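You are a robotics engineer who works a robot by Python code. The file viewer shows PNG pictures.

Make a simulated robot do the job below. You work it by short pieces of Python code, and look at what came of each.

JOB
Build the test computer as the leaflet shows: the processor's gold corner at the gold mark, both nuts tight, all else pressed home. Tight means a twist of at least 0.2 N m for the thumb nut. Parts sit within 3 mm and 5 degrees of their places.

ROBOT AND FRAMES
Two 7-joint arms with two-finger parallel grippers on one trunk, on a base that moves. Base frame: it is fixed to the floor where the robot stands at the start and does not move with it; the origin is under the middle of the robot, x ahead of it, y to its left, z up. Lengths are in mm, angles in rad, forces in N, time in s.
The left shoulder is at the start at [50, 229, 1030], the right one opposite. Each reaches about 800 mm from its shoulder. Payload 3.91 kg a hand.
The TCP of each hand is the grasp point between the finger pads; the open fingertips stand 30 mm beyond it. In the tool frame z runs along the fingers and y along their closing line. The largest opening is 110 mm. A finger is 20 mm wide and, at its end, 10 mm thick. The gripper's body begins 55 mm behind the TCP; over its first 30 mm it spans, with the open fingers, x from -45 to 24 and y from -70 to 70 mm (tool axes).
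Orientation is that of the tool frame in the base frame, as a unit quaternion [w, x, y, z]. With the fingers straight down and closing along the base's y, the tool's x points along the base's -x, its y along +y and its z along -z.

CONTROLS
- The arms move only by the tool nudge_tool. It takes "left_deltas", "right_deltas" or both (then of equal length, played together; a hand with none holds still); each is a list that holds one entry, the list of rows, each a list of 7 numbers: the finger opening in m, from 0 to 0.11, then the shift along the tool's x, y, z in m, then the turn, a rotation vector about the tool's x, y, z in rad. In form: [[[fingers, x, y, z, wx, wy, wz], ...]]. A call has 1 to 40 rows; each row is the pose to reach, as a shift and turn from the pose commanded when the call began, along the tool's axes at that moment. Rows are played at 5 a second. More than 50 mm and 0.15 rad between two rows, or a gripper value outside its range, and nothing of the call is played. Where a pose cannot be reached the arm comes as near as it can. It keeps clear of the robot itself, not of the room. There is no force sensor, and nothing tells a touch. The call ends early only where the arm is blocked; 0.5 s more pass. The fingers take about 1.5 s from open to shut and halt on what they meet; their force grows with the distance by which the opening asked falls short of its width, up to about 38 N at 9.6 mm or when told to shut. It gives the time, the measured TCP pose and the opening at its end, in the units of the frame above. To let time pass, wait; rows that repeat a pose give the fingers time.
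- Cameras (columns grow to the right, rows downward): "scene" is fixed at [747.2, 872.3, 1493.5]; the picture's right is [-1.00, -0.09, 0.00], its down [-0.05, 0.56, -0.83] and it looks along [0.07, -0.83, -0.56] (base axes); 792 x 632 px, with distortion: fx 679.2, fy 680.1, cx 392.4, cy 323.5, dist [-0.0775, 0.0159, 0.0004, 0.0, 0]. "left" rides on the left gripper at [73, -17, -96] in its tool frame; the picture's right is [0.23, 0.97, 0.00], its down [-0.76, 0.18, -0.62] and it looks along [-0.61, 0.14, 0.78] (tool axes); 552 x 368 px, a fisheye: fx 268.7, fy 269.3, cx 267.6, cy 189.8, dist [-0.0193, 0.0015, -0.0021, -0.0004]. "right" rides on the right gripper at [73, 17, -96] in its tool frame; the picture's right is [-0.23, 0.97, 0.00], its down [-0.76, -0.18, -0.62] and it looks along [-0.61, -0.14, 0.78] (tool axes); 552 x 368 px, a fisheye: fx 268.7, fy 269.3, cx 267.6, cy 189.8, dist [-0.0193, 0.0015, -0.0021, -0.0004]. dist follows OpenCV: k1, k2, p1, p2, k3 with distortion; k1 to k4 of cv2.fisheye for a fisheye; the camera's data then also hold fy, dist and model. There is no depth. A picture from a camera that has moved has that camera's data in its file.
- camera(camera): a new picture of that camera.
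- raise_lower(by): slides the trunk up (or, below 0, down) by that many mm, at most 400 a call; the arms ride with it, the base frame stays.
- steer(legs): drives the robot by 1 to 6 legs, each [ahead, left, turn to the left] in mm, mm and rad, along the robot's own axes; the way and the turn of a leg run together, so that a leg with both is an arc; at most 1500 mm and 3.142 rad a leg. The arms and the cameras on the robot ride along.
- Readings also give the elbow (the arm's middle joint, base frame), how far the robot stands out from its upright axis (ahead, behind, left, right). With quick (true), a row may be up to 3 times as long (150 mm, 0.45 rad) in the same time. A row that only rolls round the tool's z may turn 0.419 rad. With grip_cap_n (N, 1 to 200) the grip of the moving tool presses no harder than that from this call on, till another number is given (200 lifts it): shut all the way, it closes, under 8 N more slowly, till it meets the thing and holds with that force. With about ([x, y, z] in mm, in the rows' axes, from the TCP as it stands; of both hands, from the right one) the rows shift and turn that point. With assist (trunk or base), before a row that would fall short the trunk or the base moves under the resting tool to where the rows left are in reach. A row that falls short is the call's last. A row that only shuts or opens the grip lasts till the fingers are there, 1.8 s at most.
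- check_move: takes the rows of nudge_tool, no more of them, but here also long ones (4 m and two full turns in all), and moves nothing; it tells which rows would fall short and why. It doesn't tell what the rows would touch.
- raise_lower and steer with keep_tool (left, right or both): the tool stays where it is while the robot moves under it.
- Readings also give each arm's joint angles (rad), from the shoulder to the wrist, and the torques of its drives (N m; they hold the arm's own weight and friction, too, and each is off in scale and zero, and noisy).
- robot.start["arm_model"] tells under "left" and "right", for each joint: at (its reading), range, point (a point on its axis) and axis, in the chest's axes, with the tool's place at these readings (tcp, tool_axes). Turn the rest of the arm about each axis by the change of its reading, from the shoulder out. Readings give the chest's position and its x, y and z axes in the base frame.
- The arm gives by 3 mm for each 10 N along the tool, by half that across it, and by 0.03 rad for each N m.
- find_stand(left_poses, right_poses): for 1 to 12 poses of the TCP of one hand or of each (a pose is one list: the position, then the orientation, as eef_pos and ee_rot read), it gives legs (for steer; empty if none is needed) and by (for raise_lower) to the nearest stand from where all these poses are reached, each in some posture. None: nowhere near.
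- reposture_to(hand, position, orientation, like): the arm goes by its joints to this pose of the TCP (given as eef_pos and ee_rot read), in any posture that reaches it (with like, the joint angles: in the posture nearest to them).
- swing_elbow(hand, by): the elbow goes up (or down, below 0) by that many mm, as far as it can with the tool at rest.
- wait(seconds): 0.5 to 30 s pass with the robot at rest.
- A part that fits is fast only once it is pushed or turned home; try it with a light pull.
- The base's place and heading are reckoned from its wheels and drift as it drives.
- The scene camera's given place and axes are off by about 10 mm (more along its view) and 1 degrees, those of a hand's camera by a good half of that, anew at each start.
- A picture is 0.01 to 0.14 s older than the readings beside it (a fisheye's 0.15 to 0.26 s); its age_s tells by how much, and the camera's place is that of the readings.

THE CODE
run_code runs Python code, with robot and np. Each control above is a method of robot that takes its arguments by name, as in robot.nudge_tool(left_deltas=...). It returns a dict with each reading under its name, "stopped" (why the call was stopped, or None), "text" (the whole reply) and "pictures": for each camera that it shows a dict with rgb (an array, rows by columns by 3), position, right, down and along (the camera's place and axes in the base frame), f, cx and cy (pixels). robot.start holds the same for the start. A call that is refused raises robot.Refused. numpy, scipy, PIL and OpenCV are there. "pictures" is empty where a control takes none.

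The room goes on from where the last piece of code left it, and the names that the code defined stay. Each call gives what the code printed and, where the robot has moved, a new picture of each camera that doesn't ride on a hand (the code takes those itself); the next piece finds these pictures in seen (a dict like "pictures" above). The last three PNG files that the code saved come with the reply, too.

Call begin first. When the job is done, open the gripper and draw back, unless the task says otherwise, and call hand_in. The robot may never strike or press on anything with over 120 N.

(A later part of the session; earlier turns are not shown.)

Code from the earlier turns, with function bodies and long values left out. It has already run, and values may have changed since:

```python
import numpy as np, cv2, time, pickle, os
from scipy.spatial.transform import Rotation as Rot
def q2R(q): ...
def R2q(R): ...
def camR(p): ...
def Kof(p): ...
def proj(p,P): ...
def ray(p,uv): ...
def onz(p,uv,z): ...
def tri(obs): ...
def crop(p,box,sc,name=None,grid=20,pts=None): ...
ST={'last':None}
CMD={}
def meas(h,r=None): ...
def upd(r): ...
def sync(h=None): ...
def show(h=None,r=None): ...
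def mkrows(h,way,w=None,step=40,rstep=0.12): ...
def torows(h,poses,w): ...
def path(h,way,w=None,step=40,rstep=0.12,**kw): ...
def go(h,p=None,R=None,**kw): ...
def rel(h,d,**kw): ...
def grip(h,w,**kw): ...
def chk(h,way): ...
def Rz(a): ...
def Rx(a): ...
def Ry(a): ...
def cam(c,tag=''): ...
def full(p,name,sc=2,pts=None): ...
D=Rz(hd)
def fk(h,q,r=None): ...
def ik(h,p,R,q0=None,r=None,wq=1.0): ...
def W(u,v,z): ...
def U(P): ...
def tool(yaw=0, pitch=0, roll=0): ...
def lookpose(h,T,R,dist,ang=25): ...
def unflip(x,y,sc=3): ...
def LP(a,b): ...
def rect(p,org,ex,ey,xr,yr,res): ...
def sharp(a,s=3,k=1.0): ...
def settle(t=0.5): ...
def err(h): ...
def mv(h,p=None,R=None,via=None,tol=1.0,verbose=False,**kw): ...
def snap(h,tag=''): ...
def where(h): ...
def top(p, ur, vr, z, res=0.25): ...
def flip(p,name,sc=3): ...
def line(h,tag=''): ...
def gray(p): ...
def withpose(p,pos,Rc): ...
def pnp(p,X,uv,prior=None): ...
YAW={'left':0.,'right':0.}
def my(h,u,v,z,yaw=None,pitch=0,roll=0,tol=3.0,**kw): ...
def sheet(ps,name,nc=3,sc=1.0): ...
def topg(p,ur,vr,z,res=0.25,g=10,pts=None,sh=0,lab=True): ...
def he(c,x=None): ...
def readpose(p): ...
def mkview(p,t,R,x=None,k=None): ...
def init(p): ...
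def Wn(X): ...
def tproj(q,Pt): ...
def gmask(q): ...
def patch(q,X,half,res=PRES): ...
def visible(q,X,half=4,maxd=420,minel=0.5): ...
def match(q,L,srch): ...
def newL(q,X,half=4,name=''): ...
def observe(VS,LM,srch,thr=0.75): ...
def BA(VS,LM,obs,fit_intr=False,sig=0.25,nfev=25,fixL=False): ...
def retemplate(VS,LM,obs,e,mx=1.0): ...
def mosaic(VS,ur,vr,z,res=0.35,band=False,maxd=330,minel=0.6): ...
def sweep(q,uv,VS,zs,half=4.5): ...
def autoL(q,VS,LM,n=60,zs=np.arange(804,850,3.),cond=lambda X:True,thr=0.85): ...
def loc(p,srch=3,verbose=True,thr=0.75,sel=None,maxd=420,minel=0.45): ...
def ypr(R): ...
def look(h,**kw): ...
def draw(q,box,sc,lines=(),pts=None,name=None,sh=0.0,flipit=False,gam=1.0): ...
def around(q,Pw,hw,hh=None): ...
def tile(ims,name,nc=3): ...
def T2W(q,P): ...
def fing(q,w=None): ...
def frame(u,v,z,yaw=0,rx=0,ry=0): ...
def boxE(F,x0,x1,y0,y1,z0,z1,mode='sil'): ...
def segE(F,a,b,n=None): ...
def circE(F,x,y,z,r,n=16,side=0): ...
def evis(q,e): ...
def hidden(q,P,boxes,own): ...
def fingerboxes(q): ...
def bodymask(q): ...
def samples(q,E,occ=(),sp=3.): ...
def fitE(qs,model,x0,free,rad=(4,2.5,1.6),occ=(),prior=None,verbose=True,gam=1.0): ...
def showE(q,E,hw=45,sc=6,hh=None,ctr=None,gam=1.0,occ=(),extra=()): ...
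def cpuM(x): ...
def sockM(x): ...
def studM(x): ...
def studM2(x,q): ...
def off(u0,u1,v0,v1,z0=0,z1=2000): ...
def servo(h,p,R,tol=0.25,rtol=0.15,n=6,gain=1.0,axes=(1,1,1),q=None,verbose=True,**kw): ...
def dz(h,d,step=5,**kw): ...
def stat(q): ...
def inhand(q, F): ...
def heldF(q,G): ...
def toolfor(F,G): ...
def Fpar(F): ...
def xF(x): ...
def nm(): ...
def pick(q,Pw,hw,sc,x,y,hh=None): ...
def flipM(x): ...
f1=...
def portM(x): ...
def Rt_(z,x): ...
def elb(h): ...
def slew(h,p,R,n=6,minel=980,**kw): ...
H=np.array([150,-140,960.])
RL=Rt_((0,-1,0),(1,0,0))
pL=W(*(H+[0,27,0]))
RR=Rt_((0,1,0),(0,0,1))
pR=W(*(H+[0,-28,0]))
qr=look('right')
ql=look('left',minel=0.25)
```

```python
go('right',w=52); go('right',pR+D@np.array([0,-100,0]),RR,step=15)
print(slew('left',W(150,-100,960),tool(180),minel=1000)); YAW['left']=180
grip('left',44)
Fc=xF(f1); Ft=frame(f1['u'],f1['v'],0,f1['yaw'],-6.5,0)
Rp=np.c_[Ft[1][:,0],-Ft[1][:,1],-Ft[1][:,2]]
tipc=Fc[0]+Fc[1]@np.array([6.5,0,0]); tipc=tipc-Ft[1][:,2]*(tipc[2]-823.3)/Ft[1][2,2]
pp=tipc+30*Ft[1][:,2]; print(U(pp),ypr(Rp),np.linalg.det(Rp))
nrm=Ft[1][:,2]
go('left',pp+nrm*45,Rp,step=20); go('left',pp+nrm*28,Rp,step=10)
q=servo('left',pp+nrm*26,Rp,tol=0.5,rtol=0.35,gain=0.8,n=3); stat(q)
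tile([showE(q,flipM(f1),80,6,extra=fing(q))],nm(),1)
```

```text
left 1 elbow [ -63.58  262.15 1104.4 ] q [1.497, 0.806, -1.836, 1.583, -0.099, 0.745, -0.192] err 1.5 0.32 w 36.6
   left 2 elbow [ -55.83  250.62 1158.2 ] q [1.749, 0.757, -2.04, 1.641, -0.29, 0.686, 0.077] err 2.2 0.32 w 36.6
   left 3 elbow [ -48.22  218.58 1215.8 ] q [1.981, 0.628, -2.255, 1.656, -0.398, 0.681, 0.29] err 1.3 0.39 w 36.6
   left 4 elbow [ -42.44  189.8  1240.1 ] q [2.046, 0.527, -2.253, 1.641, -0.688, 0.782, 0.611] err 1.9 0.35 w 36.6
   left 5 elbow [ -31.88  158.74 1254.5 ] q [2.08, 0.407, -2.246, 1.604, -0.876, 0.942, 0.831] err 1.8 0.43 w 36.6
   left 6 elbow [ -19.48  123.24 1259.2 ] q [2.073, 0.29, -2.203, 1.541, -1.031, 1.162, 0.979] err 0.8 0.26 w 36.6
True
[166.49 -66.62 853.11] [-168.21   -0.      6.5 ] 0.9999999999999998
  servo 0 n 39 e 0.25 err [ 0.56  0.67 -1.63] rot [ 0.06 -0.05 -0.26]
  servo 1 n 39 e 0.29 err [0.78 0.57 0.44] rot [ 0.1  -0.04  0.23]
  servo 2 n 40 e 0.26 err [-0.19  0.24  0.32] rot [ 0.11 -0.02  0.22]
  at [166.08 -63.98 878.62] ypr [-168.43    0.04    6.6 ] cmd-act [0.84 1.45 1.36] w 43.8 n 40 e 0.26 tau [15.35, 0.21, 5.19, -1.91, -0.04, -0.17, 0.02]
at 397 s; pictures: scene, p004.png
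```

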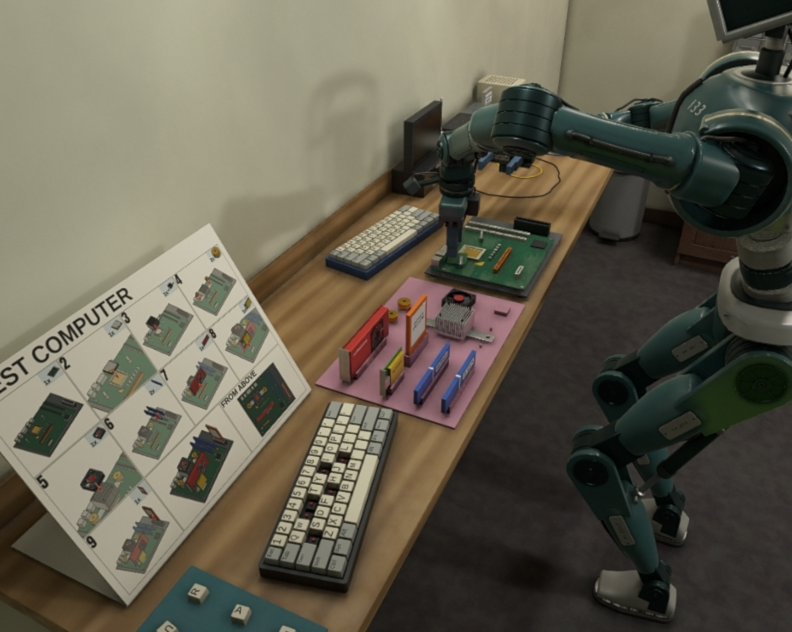

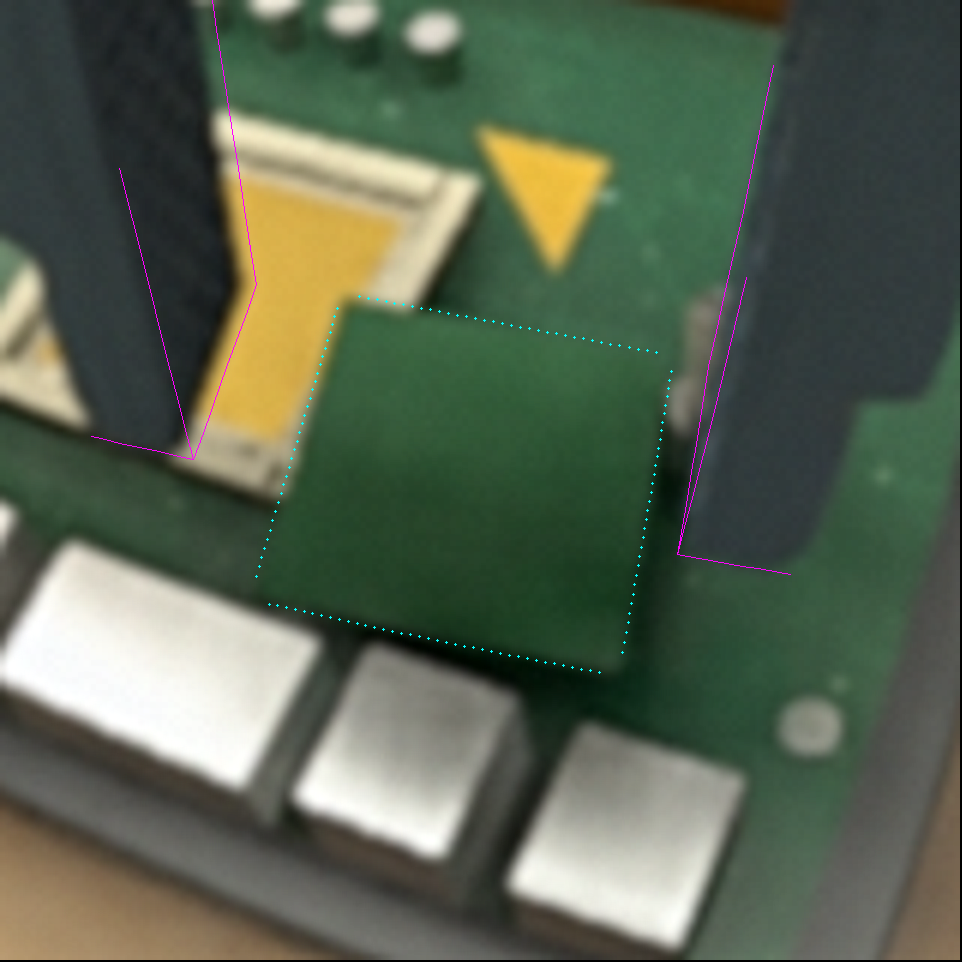

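```python
lib10=r'''
def jac(h,r=None):
    r=r or ST['last']; q=np.array(r[h+'_joint angles']); p,R,_=fk(h,q,r); J=np.zeros((6,7))
    for i in range(7):
        d=q.copy(); d[i]+=1e-4; p2,R2,_=fk(h,d,r); J[:3,i]=(p2-p)/1e-4/1000; J[3:,i]=Rot.from_matrix(R2@R.T).as_rotvec()/1e-4
    return J
def taus(h,n=1):
    T=[ST['last'][h+'_joint torques']]
    for i in range(n-1): T.append(settle()[h+'_joint torques'])
    return np.mean(T,0)
TSD=np.array([.35,.4,.25,.3,.08,.06,.04])
def force(h,t0,t=None):
    # force that the tool puts on the world, desk axes
    t=taus(h) if t is None else t; J=jac(h)
    A=np.r_[J.T/TSD[:,None],np.diag([1/30,1/30,1/100,1/.3,1/.3,1/.3])]; w=np.linalg.lstsq(A,np.r_[(t-t0)/TSD,np.zeros(6)],rcond=None)[0]
    return w[:3]@D
def approach(h,pf,n,ds,q,gain=0.7,lag=2.0,dead=0.3,step=4,**kw):
    n=np.array(n,float); t0=taus(h); base=(CMD[h][0]-q['t'])@n
    for d in ds:
        e=pf-q['t']; lat=e-n*(e@n); lat=np.where(np.abs(lat@D)>dead,lat@D,0)@D.T; lat=lat-n*(lat@n)
        ax=(pf@n+d+base)-CMD[h][0]@n
        r=go(h,CMD[h][0]+gain*lat+n*ax,step=step); q=look(h,verbose=False,**kw)
        e=q['t']-pf; a=e@n; lg=base-(CMD[h][0]-q['t'])@n
        print('  d %.1f at %.2f lag %.2f lat'%(d,a,lg),(e-n*a)@D,'F',force(h,t0).round(1),'w',q['w'],'n',q['n'],'e %.2f'%q['e'],'ypr',ypr(q['Rt']))
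        if lg>lag or r.get('stopped'): print('  contact'); break
    return q
'''
open('lib10.py','w').write(lib10); exec(lib10)
q=approach('left',pp,nrm,[16,10,6,3,1.5,0.5,-0.5],q)
tile([showE(q,flipM(f1),80,6,extra=fing(q))],nm(),1)
```

```text
d 16.0 at 15.82 lag -0.18 lat [-0.76 -0.62  0.05] F [-0.4  0.6  1.2] w 43.8 n 38 e 0.27 ypr [-168.43    0.08    6.57]
  d 10.0 at 10.18 lag 0.18 lat [-0.02  0.51 -0.06] F [-0.6 -0.2  0.9] w 43.8 n 37 e 0.28 ypr [-168.41    0.1     6.59]
  d 6.0 at 6.82 lag 0.82 lat [ 0.33 -0.11  0.02] F [-0.3  0.5  1.7] w 43.8 n 35 e 0.29 ypr [-168.44    0.07    6.57]
  d 3.0 at 3.10 lag 0.10 lat [ 0.01  0.24 -0.03] F [-0.2 -0.2  0.5] w 43.8 n 30 e 0.27 ypr [-168.45    0.1     6.59]
  d 1.5 at 1.97 lag 0.47 lat [-0.12  0.32 -0.04] F [-0.1  0.   1. ] w 43.8 n 32 e 0.34 ypr [-168.44    0.06    6.61]
  d 0.5 at 0.94 lag 0.44 lat [-0.15  0.46 -0.06] F [-0.8  0.2  1.6] w 43.8 n 31 e 0.35 ypr [-168.41    0.07    6.63]
  d -0.5 at -0.10 lag 0.40 lat [-0.15  0.52 -0.06] F [-0.7  0.4  0.6] w 43.8 n 31 e 0.34 ypr [-168.45    0.07    6.6 ]
at 405 s; pictures: scene, p005.png
```

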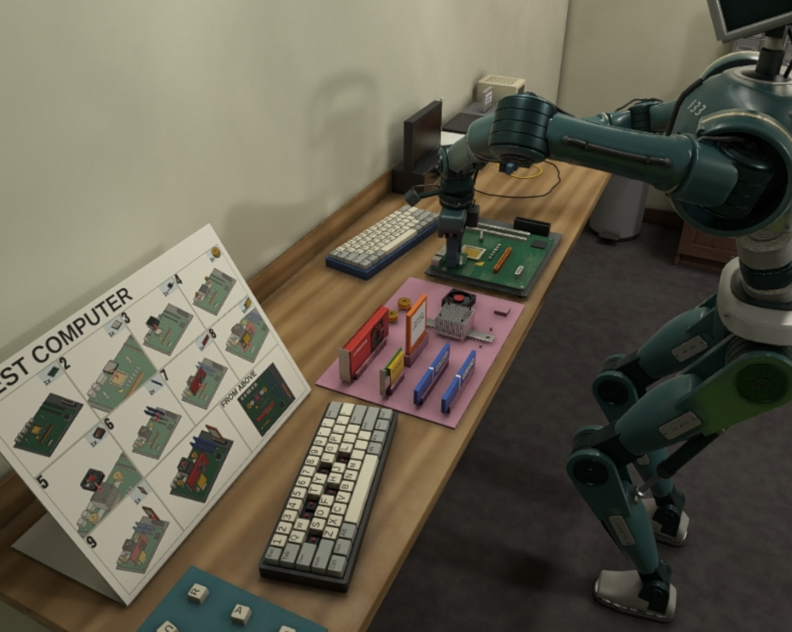

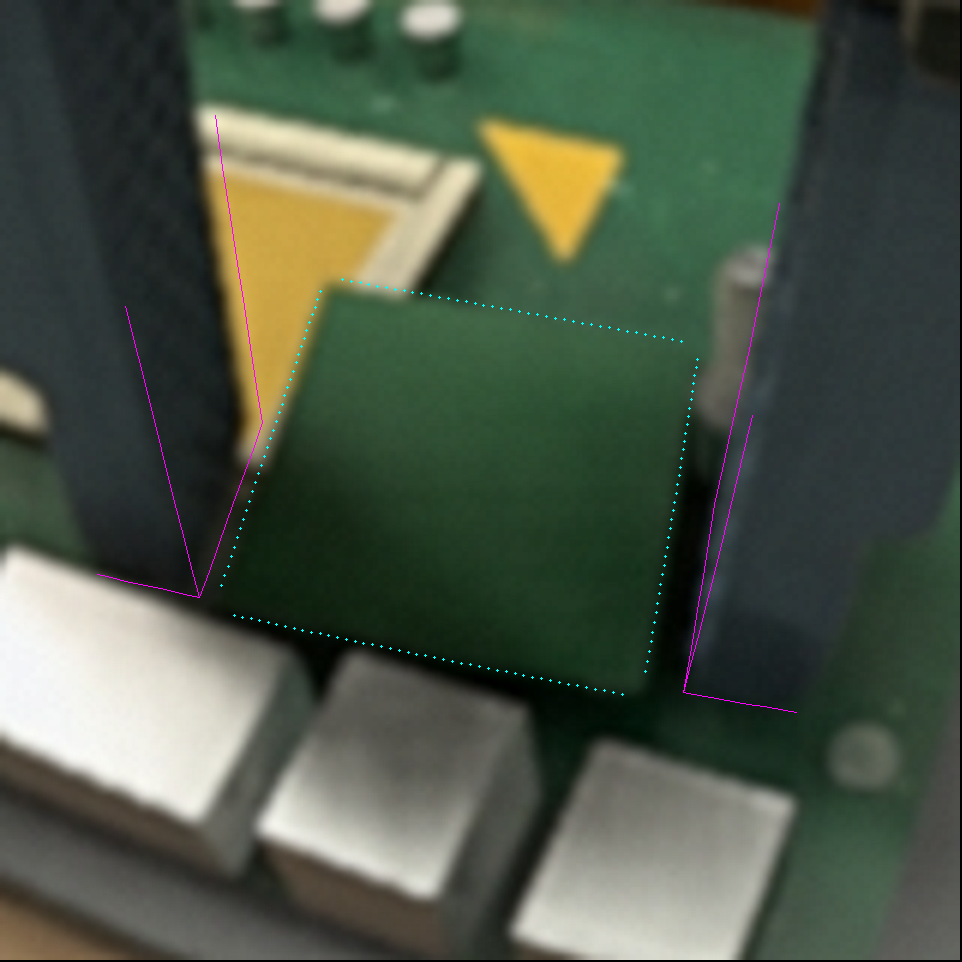

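```python
r=grip('left',0,grip_cap_n=8); settle(1.5); qg=look('left',verbose=False); stat(qg)
rel('left',nrm*6,step=2); q1=look('left',verbose=False); stat(q1)
settle(6); q2=look('left',verbose=False); stat(q2)
G=inhand(qg,xF(f1)); print(G)
tile([showE(k,flipM(Fpar(heldF(k,G))),55,5,gam=0.6) for k in (qg,q1,q2)],nm(),3)
```

```text
at [166.39 -66.1  853.14] ypr [-168.18    0.08    6.61] cmd-act [1.44 0.21 0.91] w 37.2 n 33 e 0.39 tau [15.94, 0.4, 5.68, -2.06, -0.1, -0.18, 0.02]
  at [166.48 -65.98 859.28] ypr [-168.15    0.09    6.59] cmd-act [1.21 0.75 0.73] w 37.2 n 37 e 0.33 tau [15.31, 0.08, 5.23, -1.85, -0.06, -0.2, 0.06]
  at [166.47 -66.   859.13] ypr [-168.16    0.08    6.59] cmd-act [1.22 0.78 0.88] w 37.2 n 35 e 0.21 tau [16.13, 0.36, 5.55, -2.22, -0.1, -0.16, 0.04]
(array([-6.47,  0.5 , 26.05]), array([[ 1.  , -0.  ,  0.04],
       [-0.  , -1.  , -0.03],
       [ 0.04,  0.03, -1.  ]]))
at 416 s; pictures: scene, p006.png
```

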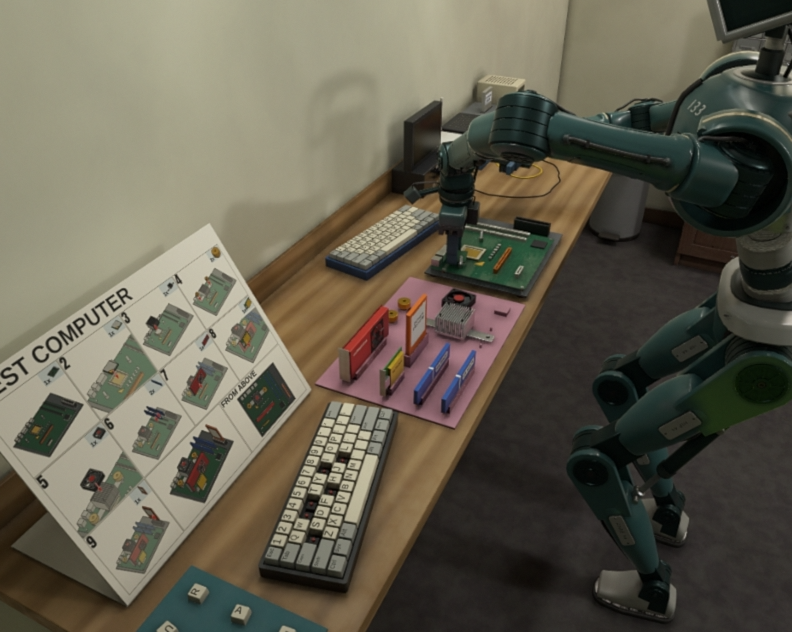

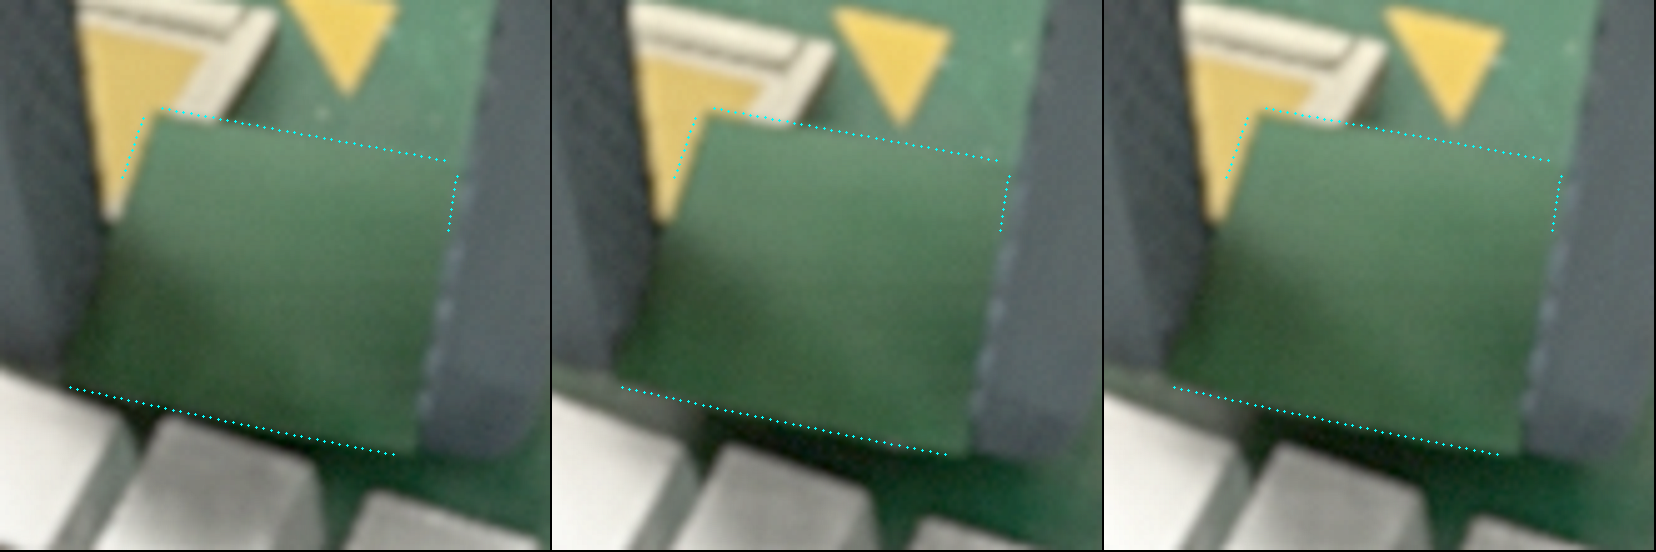

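```python
G=(np.array([-6.47,0,26.05]),G[1])
rel('left',nrm*30,step=4); q3=look('left',verbose=False); stat(q3)
assert q3['w']>35
slew('left',W(150,-105,910),tool(180),n=3,step=6,rstep=0.03); q4=look('left',verbose=False); stat(q4)
assert q4['w']>35
qr=look('right')
tile([showE(k,flipM(Fpar(heldF(k,G))),55,5,gam=0.6) for k in (q3,q4)]+[showE(qr,flipM(Fpar(heldF(q4,G))),34,8,gam=0.6,extra=fing(q4)).rotate(180)],nm(),3)
```

```text
at [166.35 -62.54 889.05] ypr [-168.14    0.06    6.61] cmd-act [0.64 0.64 0.77] w 37.2 n 39 e 0.22 tau [15.45, 0.17, 5.73, -2.39, -0.06, -0.14, 0.08]
   left 1 elbow [ -10.11  151.08 1210.1 ] q [1.897, 0.387, -2.185, 1.543, -1.185, 1.049, 1.1] err 1.0 0.23 w 37.2
   left 2 elbow [  -7.61  136.44 1216.1 ] q [1.908, 0.337, -2.169, 1.532, -1.18, 1.093, 1.072] err 2.2 0.19 w 37.2
   left 3 elbow [  -1.59  122.67 1219.1 ] q [1.918, 0.29, -2.155, 1.525, -1.176, 1.136, 1.045] err 2.0 0.26 w 37.2
  at [ 149.02 -105.52  909.27] ypr [179.99   0.24   0.01] cmd-act [0.98 0.52 0.73] w 37.2 n 45 e 0.27 tau [15.21, 1.69, 5.43, -2.62, -0.12, -0.11, 0.1]
loc right 148 n 46 e 0.19 uvz [ 150.8  -268.78  960.61] ypr [-96.4  -89.4   -6.61] vs read [ 0.41 -0.8  -0.18]
at 423 s; pictures: scene, p007.png
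```

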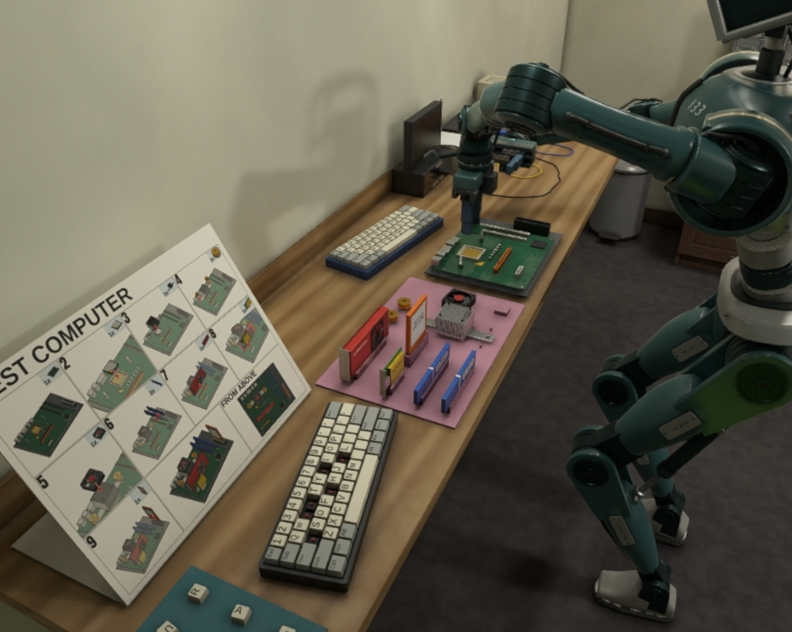

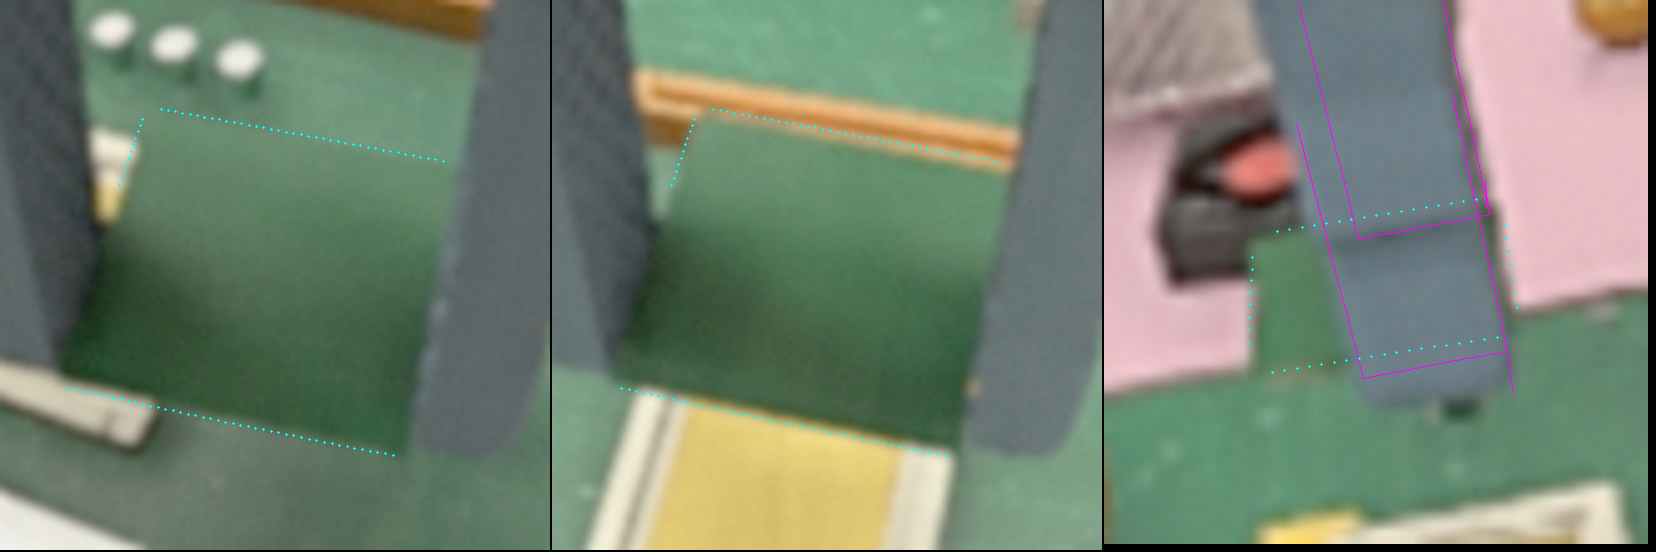

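```python
dz('left',20,step=5)
slew('left',pL,RL,n=8,step=6,rstep=0.035,minel=1000)
ql=look('left',minel=0.25); assert ql['w']>35
go('right',pR+D@np.array([-6,-25,0]),RR,step=10); qr=look('right')
Fh=heldF(ql,G); print(U(Fh[0]),Fh[1].T@D)
def heldM(F0):
    def M(x):
        c=F0[0]+F0[1]@np.array([x['x'],x['y'],x['z']]); R=F0[1]@Rot.from_rotvec(np.radians([x['rx'],x['ry'],x['rz']])).as_matrix()
        return c,R
    return M
Z6=dict(x=0,y=0,z=0,rx=0,ry=0,rz=0)
def cpuE(F,s=1):
    a=18.7;b=15.9
    return (boxE(F,-a,a,-a,a,0,1.3)+boxE(F,-b,b,-b,b,1.3,4.1)) if s>0 else (boxE(F,-a,a,-a,a,-1.3,0)+boxE(F,-b,b,-b,b,-4.1,-1.3))
tile([showE(ql,cpuE(Fh,-1),55,8,gam=0.7),showE(qr,cpuE(Fh,-1),55,8,gam=0.7,occ=fingerboxes(ql)).rotate(180)],nm(),2)
```

```text
left 1 elbow [ -14.58  162.97 1218.  ] q [1.911, 0.429, -2.073, 1.58, -1.124, 1.066, 0.963] err 1.6 0.18 w 37.2
   left 2 elbow [ -26.16  194.19 1190.5 ] q [1.847, 0.546, -2.005, 1.62, -1.077, 0.963, 0.871] err 1.3 0.25 w 37.2
   left 3 elbow [ -35.48  223.04 1166.2 ] q [1.756, 0.651, -1.918, 1.639, -0.998, 0.881, 0.742] err 1.5 0.26 w 37.2
   left 4 elbow [ -47.3   243.63 1132.7 ] q [1.632, 0.731, -1.812, 1.639, -0.885, 0.822, 0.579] err 1.8 0.26 w 37.2
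   left 5 elbow [ -60.08  258.43 1104.9 ] q [1.487, 0.792, -1.684, 1.632, -0.747, 0.785, 0.396] err 2.0 0.23 w 37.2
   left 6 elbow [ -70.79  264.09 1072.9 ] q [1.323, 0.82, -1.541, 1.607, -0.59, 0.785, 0.199] err 1.6 0.24 w 37.2
   left 7 elbow [ -80.46  260.53 1037.1 ] q [1.155, 0.808, -1.396, 1.56, -0.429, 0.819, 0.007] err 1.4 0.23 w 37.2
   left 8 elbow [ -86.8   255.75 1009.2 ] q [1.03, 0.784, -1.299, 1.515, -0.255, 0.876, -0.176] err 2.8 0.23 w 37.2
loc left 149 n 28 e 0.23 uvz [ 148.32 -112.25  958.85] ypr [179.93   0.24  89.9 ] vs read [ 0.48 -0.51 -0.24]
loc right 150 n 28 e 0.19 uvz [ 144.26 -193.18  959.29] ypr [-102.49  -89.36  -12.81] vs read [ 0.35 -0.23 -0.78]
[ 141.82 -138.29  958.83] [[ 1.   -0.04 -0.01]
 [-0.01 -0.03 -1.  ]
 [ 0.04  1.   -0.03]]
at 439 s; pictures: scene, p008.png
```

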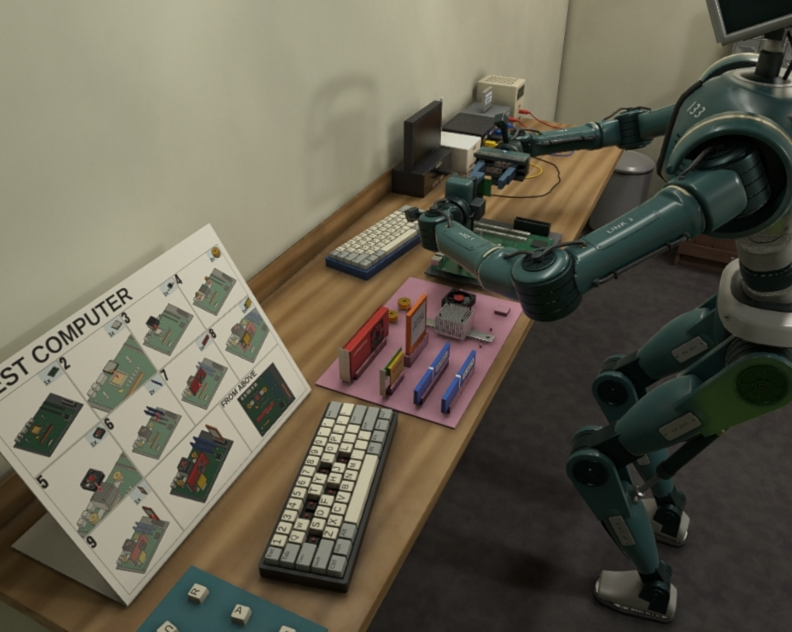

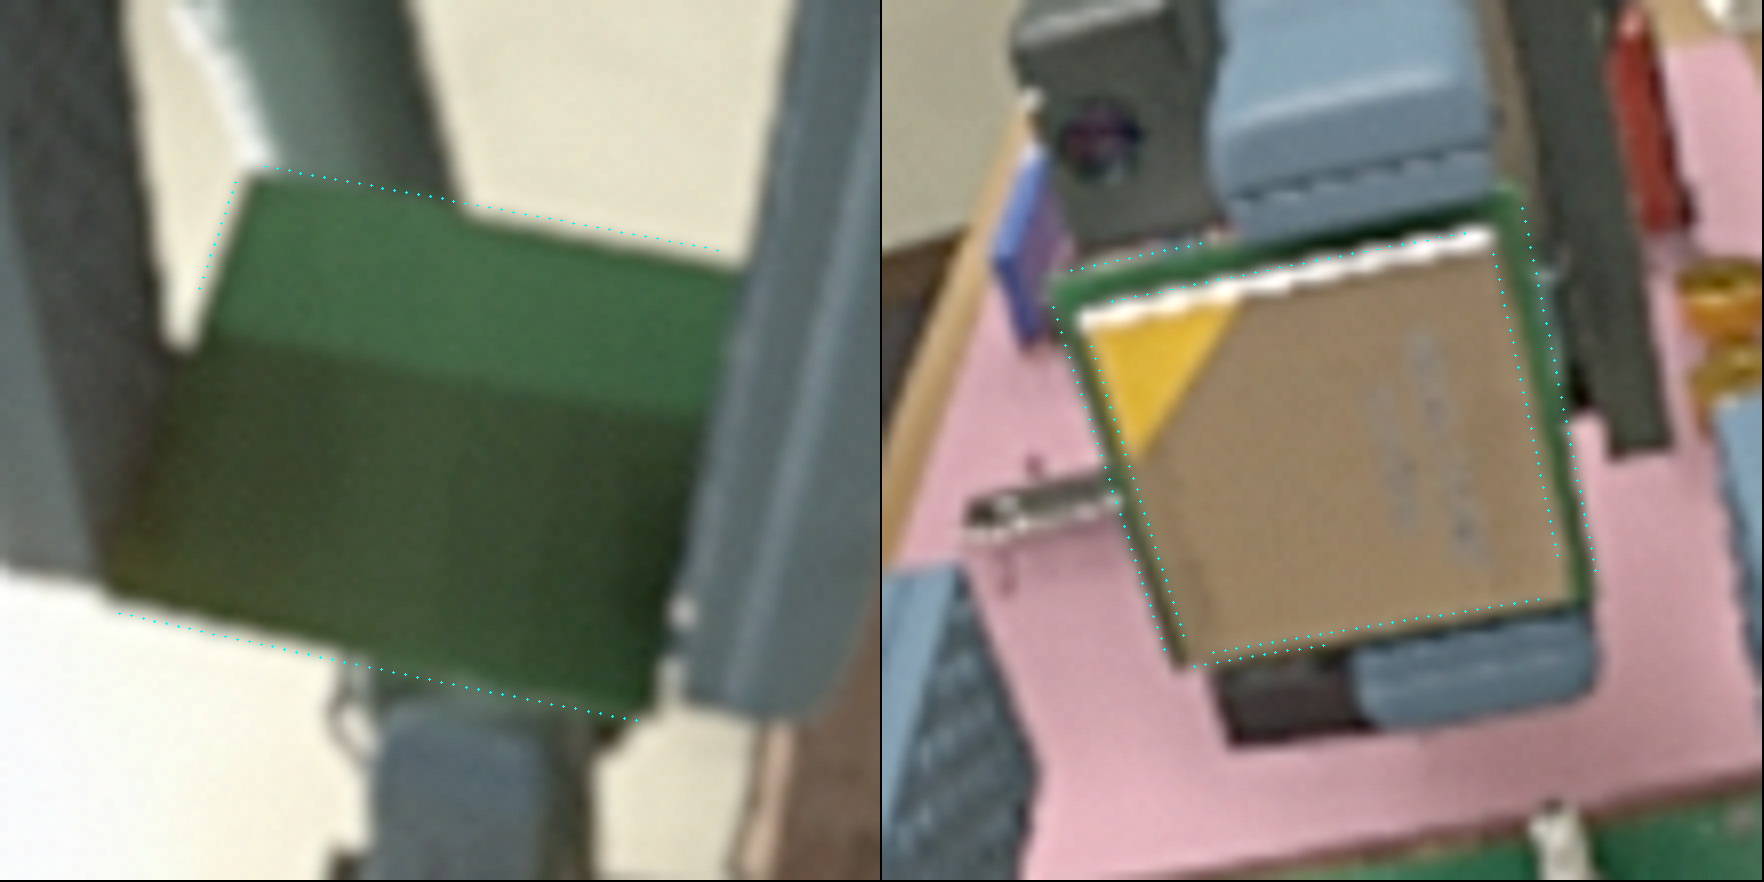

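```python
M=heldM(Fh)
xh=fitE([ql,qr],lambda x: cpuE(M(x),-1),Z6,list(Z6),rad=(2.5,1.5),occ=lambda q: fingerboxes(ql) if q is qr else [],prior=dict(rx=.3,ry=.3,rz=.3))
Fh2=M(xh); print(U(Fh2[0]),Fh2[1].T@D)
nz=Fh2[1][:,2]   # from lid towards back face = the right tool's z
xr=-Fh2[1][:,1]; RRt=np.c_[xr,np.cross(nz,xr),nz]; print(RRt.T@D)
pRt=Fh2[0]+nz*(2.0-30); print(U(pRt))
go('right',pRt-nz*18+(CMD['right'][0]-qr['t']),RRt,step=5)
qr=servo('right',pRt-nz*18,RRt,tol=0.5,rtol=0.35,gain=0.8,n=3)
qr=approach('right',pRt,-nz,[10,5,2,0],qr)
ql=look('left',minel=0.25)
tile([showE(ql,cpuE(Fh2,-1),70,6,gam=0.7,extra=fing(qr)),showE(qr,cpuE(Fh2,-1),70,6,gam=0.7,occ=fingerboxes(ql),extra=fing(qr)).rotate(180)],nm(),2)
```

```text
fit n 154 med 0.32 x=0.10(0.07) y=0.45(0.15) z=0.27(0.16) rx=-1.04(0.69) ry=-3.49(0.42) rz=0.28(0.40)
[ 141.93 -138.04  958.38] [[ 1.    0.02 -0.02]
 [-0.01 -0.04 -1.  ]
 [-0.02  1.   -0.04]]
[[ 0.01  0.04  1.  ]
 [ 1.    0.02 -0.02]
 [-0.02  1.   -0.04]]
[ 142.56 -166.01  959.6 ]
  servo 0 n 26 e 0.22 err [0.97 0.19 0.28] rot [ 0.34 -0.11 -0.24]
  servo 1 n 27 e 0.18 err [-0.27  0.75  0.22] rot [ 0.32 -0.1  -0.27]
  servo 2 n 26 e 0.21 err [-0.58 -0.18  0.47] rot [-0.25  0.09  0.19]
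  servo 3 n 25 e 0.20 err [-0.01  0.22 -0.47] rot [-0.28  0.07  0.17]
  d 10.0 at 9.43 lag -0.57 lat [-0.15 -0.02 -0.3 ] F [-0.5 -0.2  0.6] w 51.7 n 22 e 0.21 ypr [-107.45  -87.7   -18.49]
  d 5.0 at 4.55 lag -0.45 lat [-0.77 -0.02 -0.15] F [-0.5 -0.8  0.7] w 51.7 n 21 e 0.15 ypr [-107.54  -87.75  -18.58]
  d 2.0 at 1.40 lag -0.60 lat [ 0.45 -0.01 -0.56] F [-0.3 -0.5  0.3] w 51.7 n 19 e 0.23 ypr [-108.1   -87.62  -19.15]
  d 0.0 at -0.61 lag -0.61 lat [0.45 0.03 0.41] F [0.4 0.4 0.4] w 51.7 n 19 e 0.23 ypr [-107.65  -87.63  -18.68]
loc left 159 n 28 e 0.16 uvz [ 148.32 -112.23  959.02] ypr [179.86   0.23  89.9 ] vs read [-0.29 -0.56  0.09]
at 449 s; pictures: scene, p009.png
```

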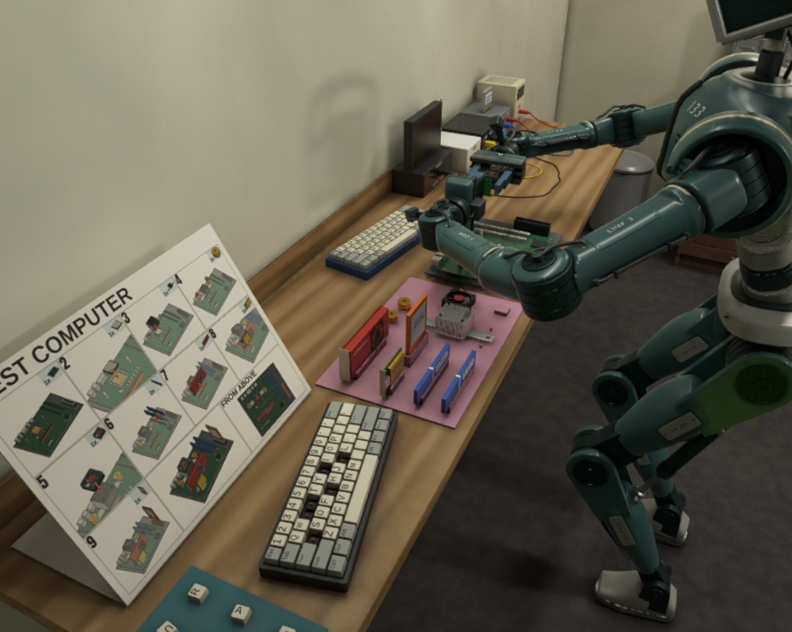

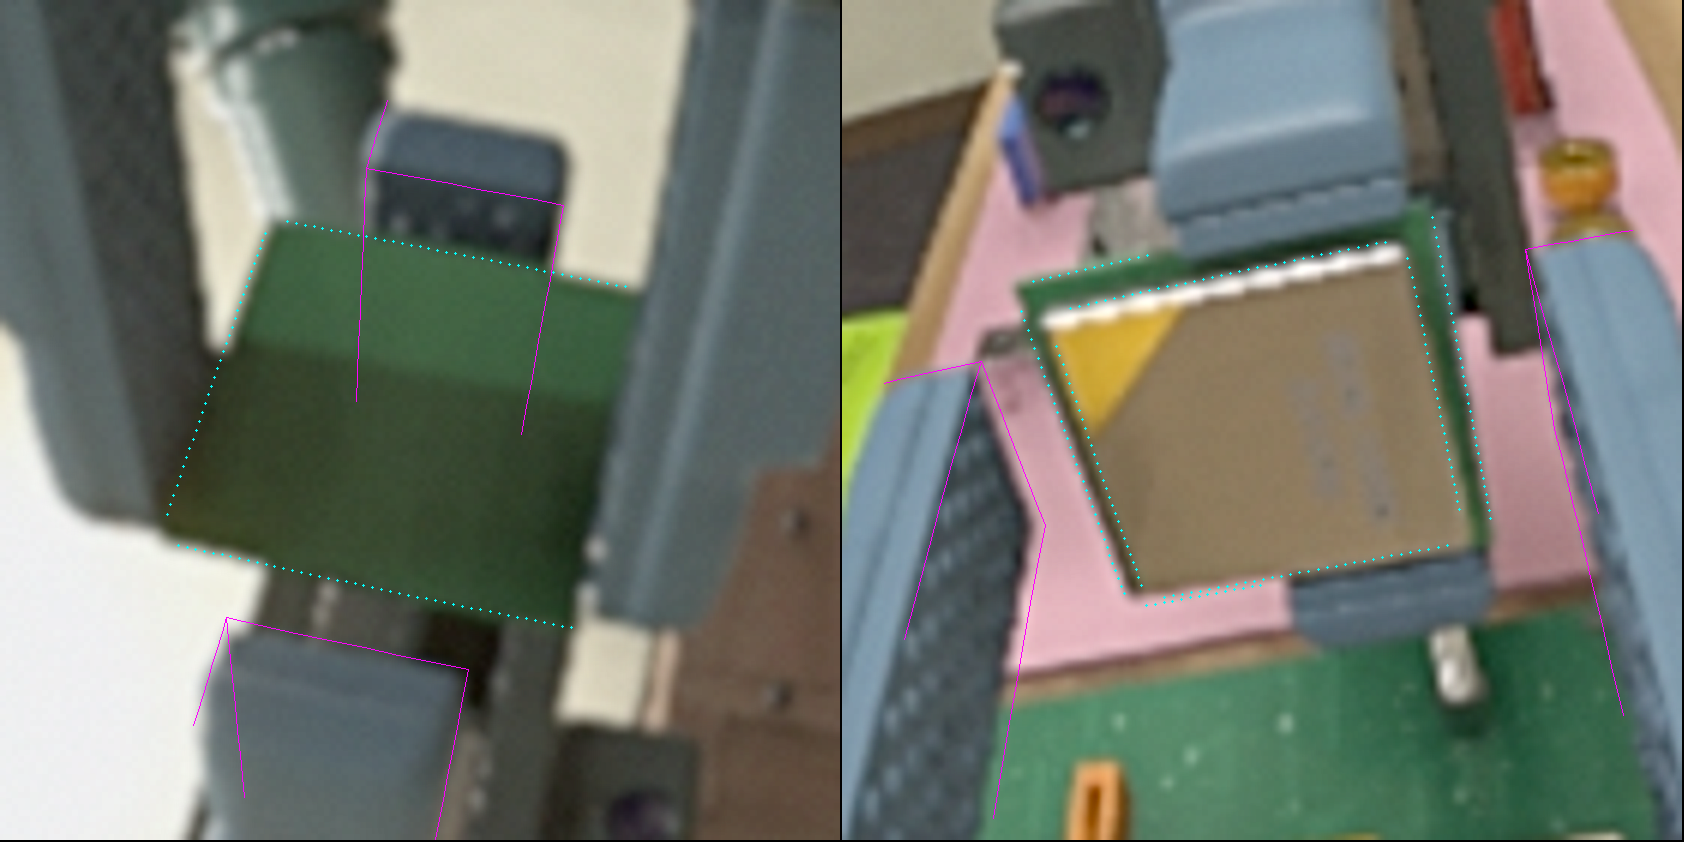

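```python
r=grip('right',0,grip_cap_n=8); settle(1.5); qr=look('right'); ql=look('left',minel=0.25); print(qr['w'],ql['w'])
tile([showE(ql,cpuE(Fh2,-1),70,6,gam=0.7,extra=fing(qr)),showE(qr,cpuE(Fh2,-1),70,6,gam=0.7,occ=fingerboxes(ql),extra=fing(qr)).rotate(180)],nm(),2)
```

```text
loc right 160 n 16 e 0.20 uvz [ 142.73 -165.06  959.82] ypr [-104.8   -87.66  -15.92] vs read [ 0.48 -0.97 -1.2 ]
loc left 161 n 30 e 0.19 uvz [ 148.7  -112.13  958.68] ypr [-179.9     0.09   90.24] vs read [-0.75 -0.24 -0.48]
36.8 37.2
at 453 s; pictures: scene, p010.png
```

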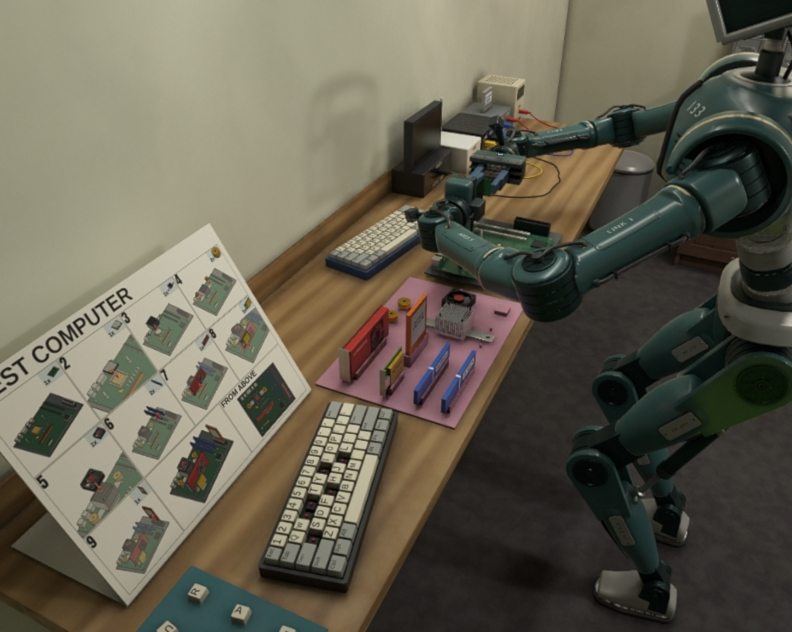

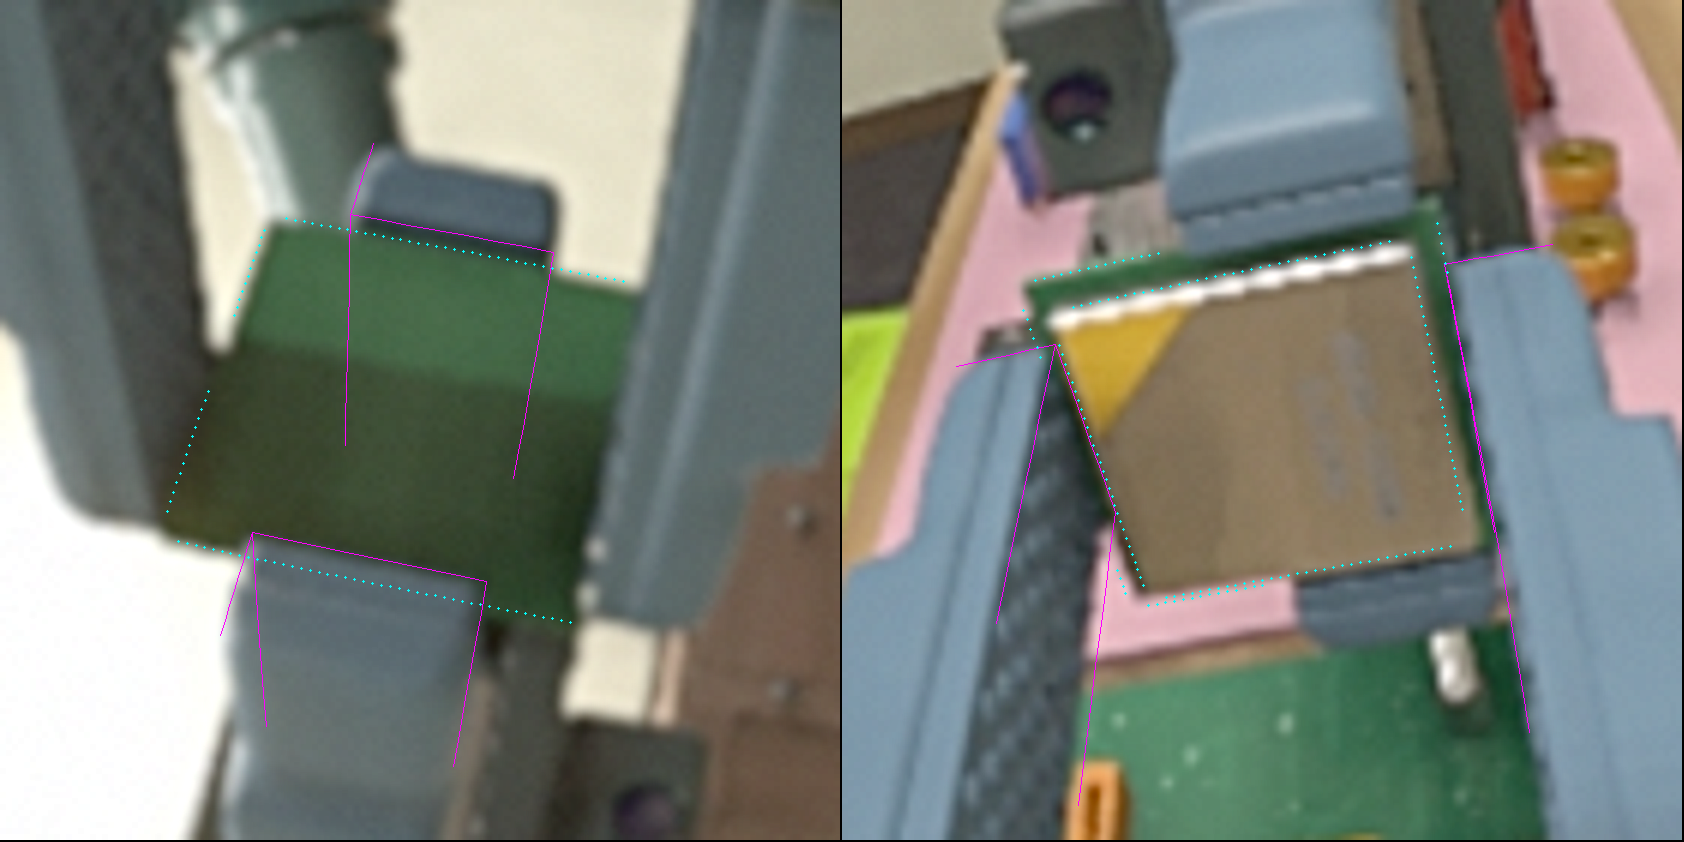

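```python
grip('left',60); settle(0.5); ql=look('left',minel=0.25); qr=look('right'); print(qr['w']); assert qr['w']>35
HV=[(qr,qr),(ql,qr)]
rel('left',D@np.array([0,25,0]),step=5); ql=look('left',minel=0.25); qr=look('right'); HV.append((ql,qr))
rel('left',D@np.array([0,50,20]),step=15)
F0=(Fh2[0],Fh2[1]@np.diag([1,-1,-1.]))
GR0=inhand(qr,F0); print(GR0)
slew('right',W(146,-150,915),tool(-90),n=8,step=6,rstep=0.035,minel=950); YAW['right']=-90
qr=look('right'); print(qr['w'])
tile([showE(a,cpuE(heldF(b,GR0)),60,6,gam=0.7,occ=fingerboxes(b) if a is not b else []) for a,b in HV+[(qr,qr)]],nm(),2)
```

```text
loc left 162 n 26 e 0.19 uvz [ 148.76 -112.09  958.7 ] ypr [-179.93    0.08   90.25] vs read [-0.71 -0.15 -0.46]
loc right 163 n 16 e 0.18 uvz [ 142.93 -164.79  959.93] ypr [-106.89  -87.61  -18.04] vs read [ 0.71 -0.63 -1.03]
36.8
loc left 164 n 29 e 0.29 uvz [148.74 -88.08 959.06] ypr [-179.93    0.08   90.27] vs read [-0.07 -0.37 -1.09]
loc right 165 n 16 e 0.18 uvz [ 142.76 -164.91  959.76] ypr [-106.83  -87.7   -17.93] vs read [ 0.46 -0.83 -1.27]
(array([-0.36, -0.3 , 26.91]), array([[-0.  ,  1.  ,  0.01],
       [ 1.  ,  0.  ,  0.  ],
       [ 0.  ,  0.01, -1.  ]]))
   right 1 elbow [ -49.82 -577.27 1019.  ] q [1.15, 0.63, -1.375, 1.571, -0.635, 0.686, -1.358] err 1.5 0.33 w 36.8
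   right 2 elbow [ -34.15 -570.35 1059.9 ] q [1.326, 0.62, -1.534, 1.599, -0.773, 0.661, -1.15] err 0.8 0.24 w 36.8
   right 3 elbow [ -20.28 -562.59 1099.5 ] q [1.491, 0.576, -1.686, 1.606, -0.902, 0.682, -0.942] err 2.5 0.43 w 36.8
   right 4 elbow [  -6.5  -536.01 1136.1 ] q [1.625, 0.497, -1.803, 1.588, -1.005, 0.74, -0.77] err 1.5 0.41 w 36.8
   right 5 elbow [   0.31 -507.83 1166.2 ] q [1.73, 0.394, -1.901, 1.546, -1.066, 0.826, -0.639] err 2.3 0.54 w 36.8
   right 6 elbow [   6.32 -479.52 1184.2 ] q [1.798, 0.283, -1.967, 1.491, -1.107, 0.935, -0.543] err 2.3 0.31 w 36.8
   right 7 elbow [   8.76 -436.01 1203.4 ] q [1.859, 0.148, -2.042, 1.412, -1.101, 1.051, -0.485] err 1.3 0.40 w 36.8
   right 8 elbow [  11.93 -401.72 1208.5 ] q [1.88, 0.035, -2.086, 1.328, -1.112, 1.171, -0.452] err 3.0 0.99 w 36.8
loc right 166 n 80 e 0.14 uvz [ 146.58 -151.78  916.48] ypr [-89.88  -1.12   0.11] vs read [-0.85 -1.07  0.14]
36.8
at 472 s; pictures: scene, p011.png
```

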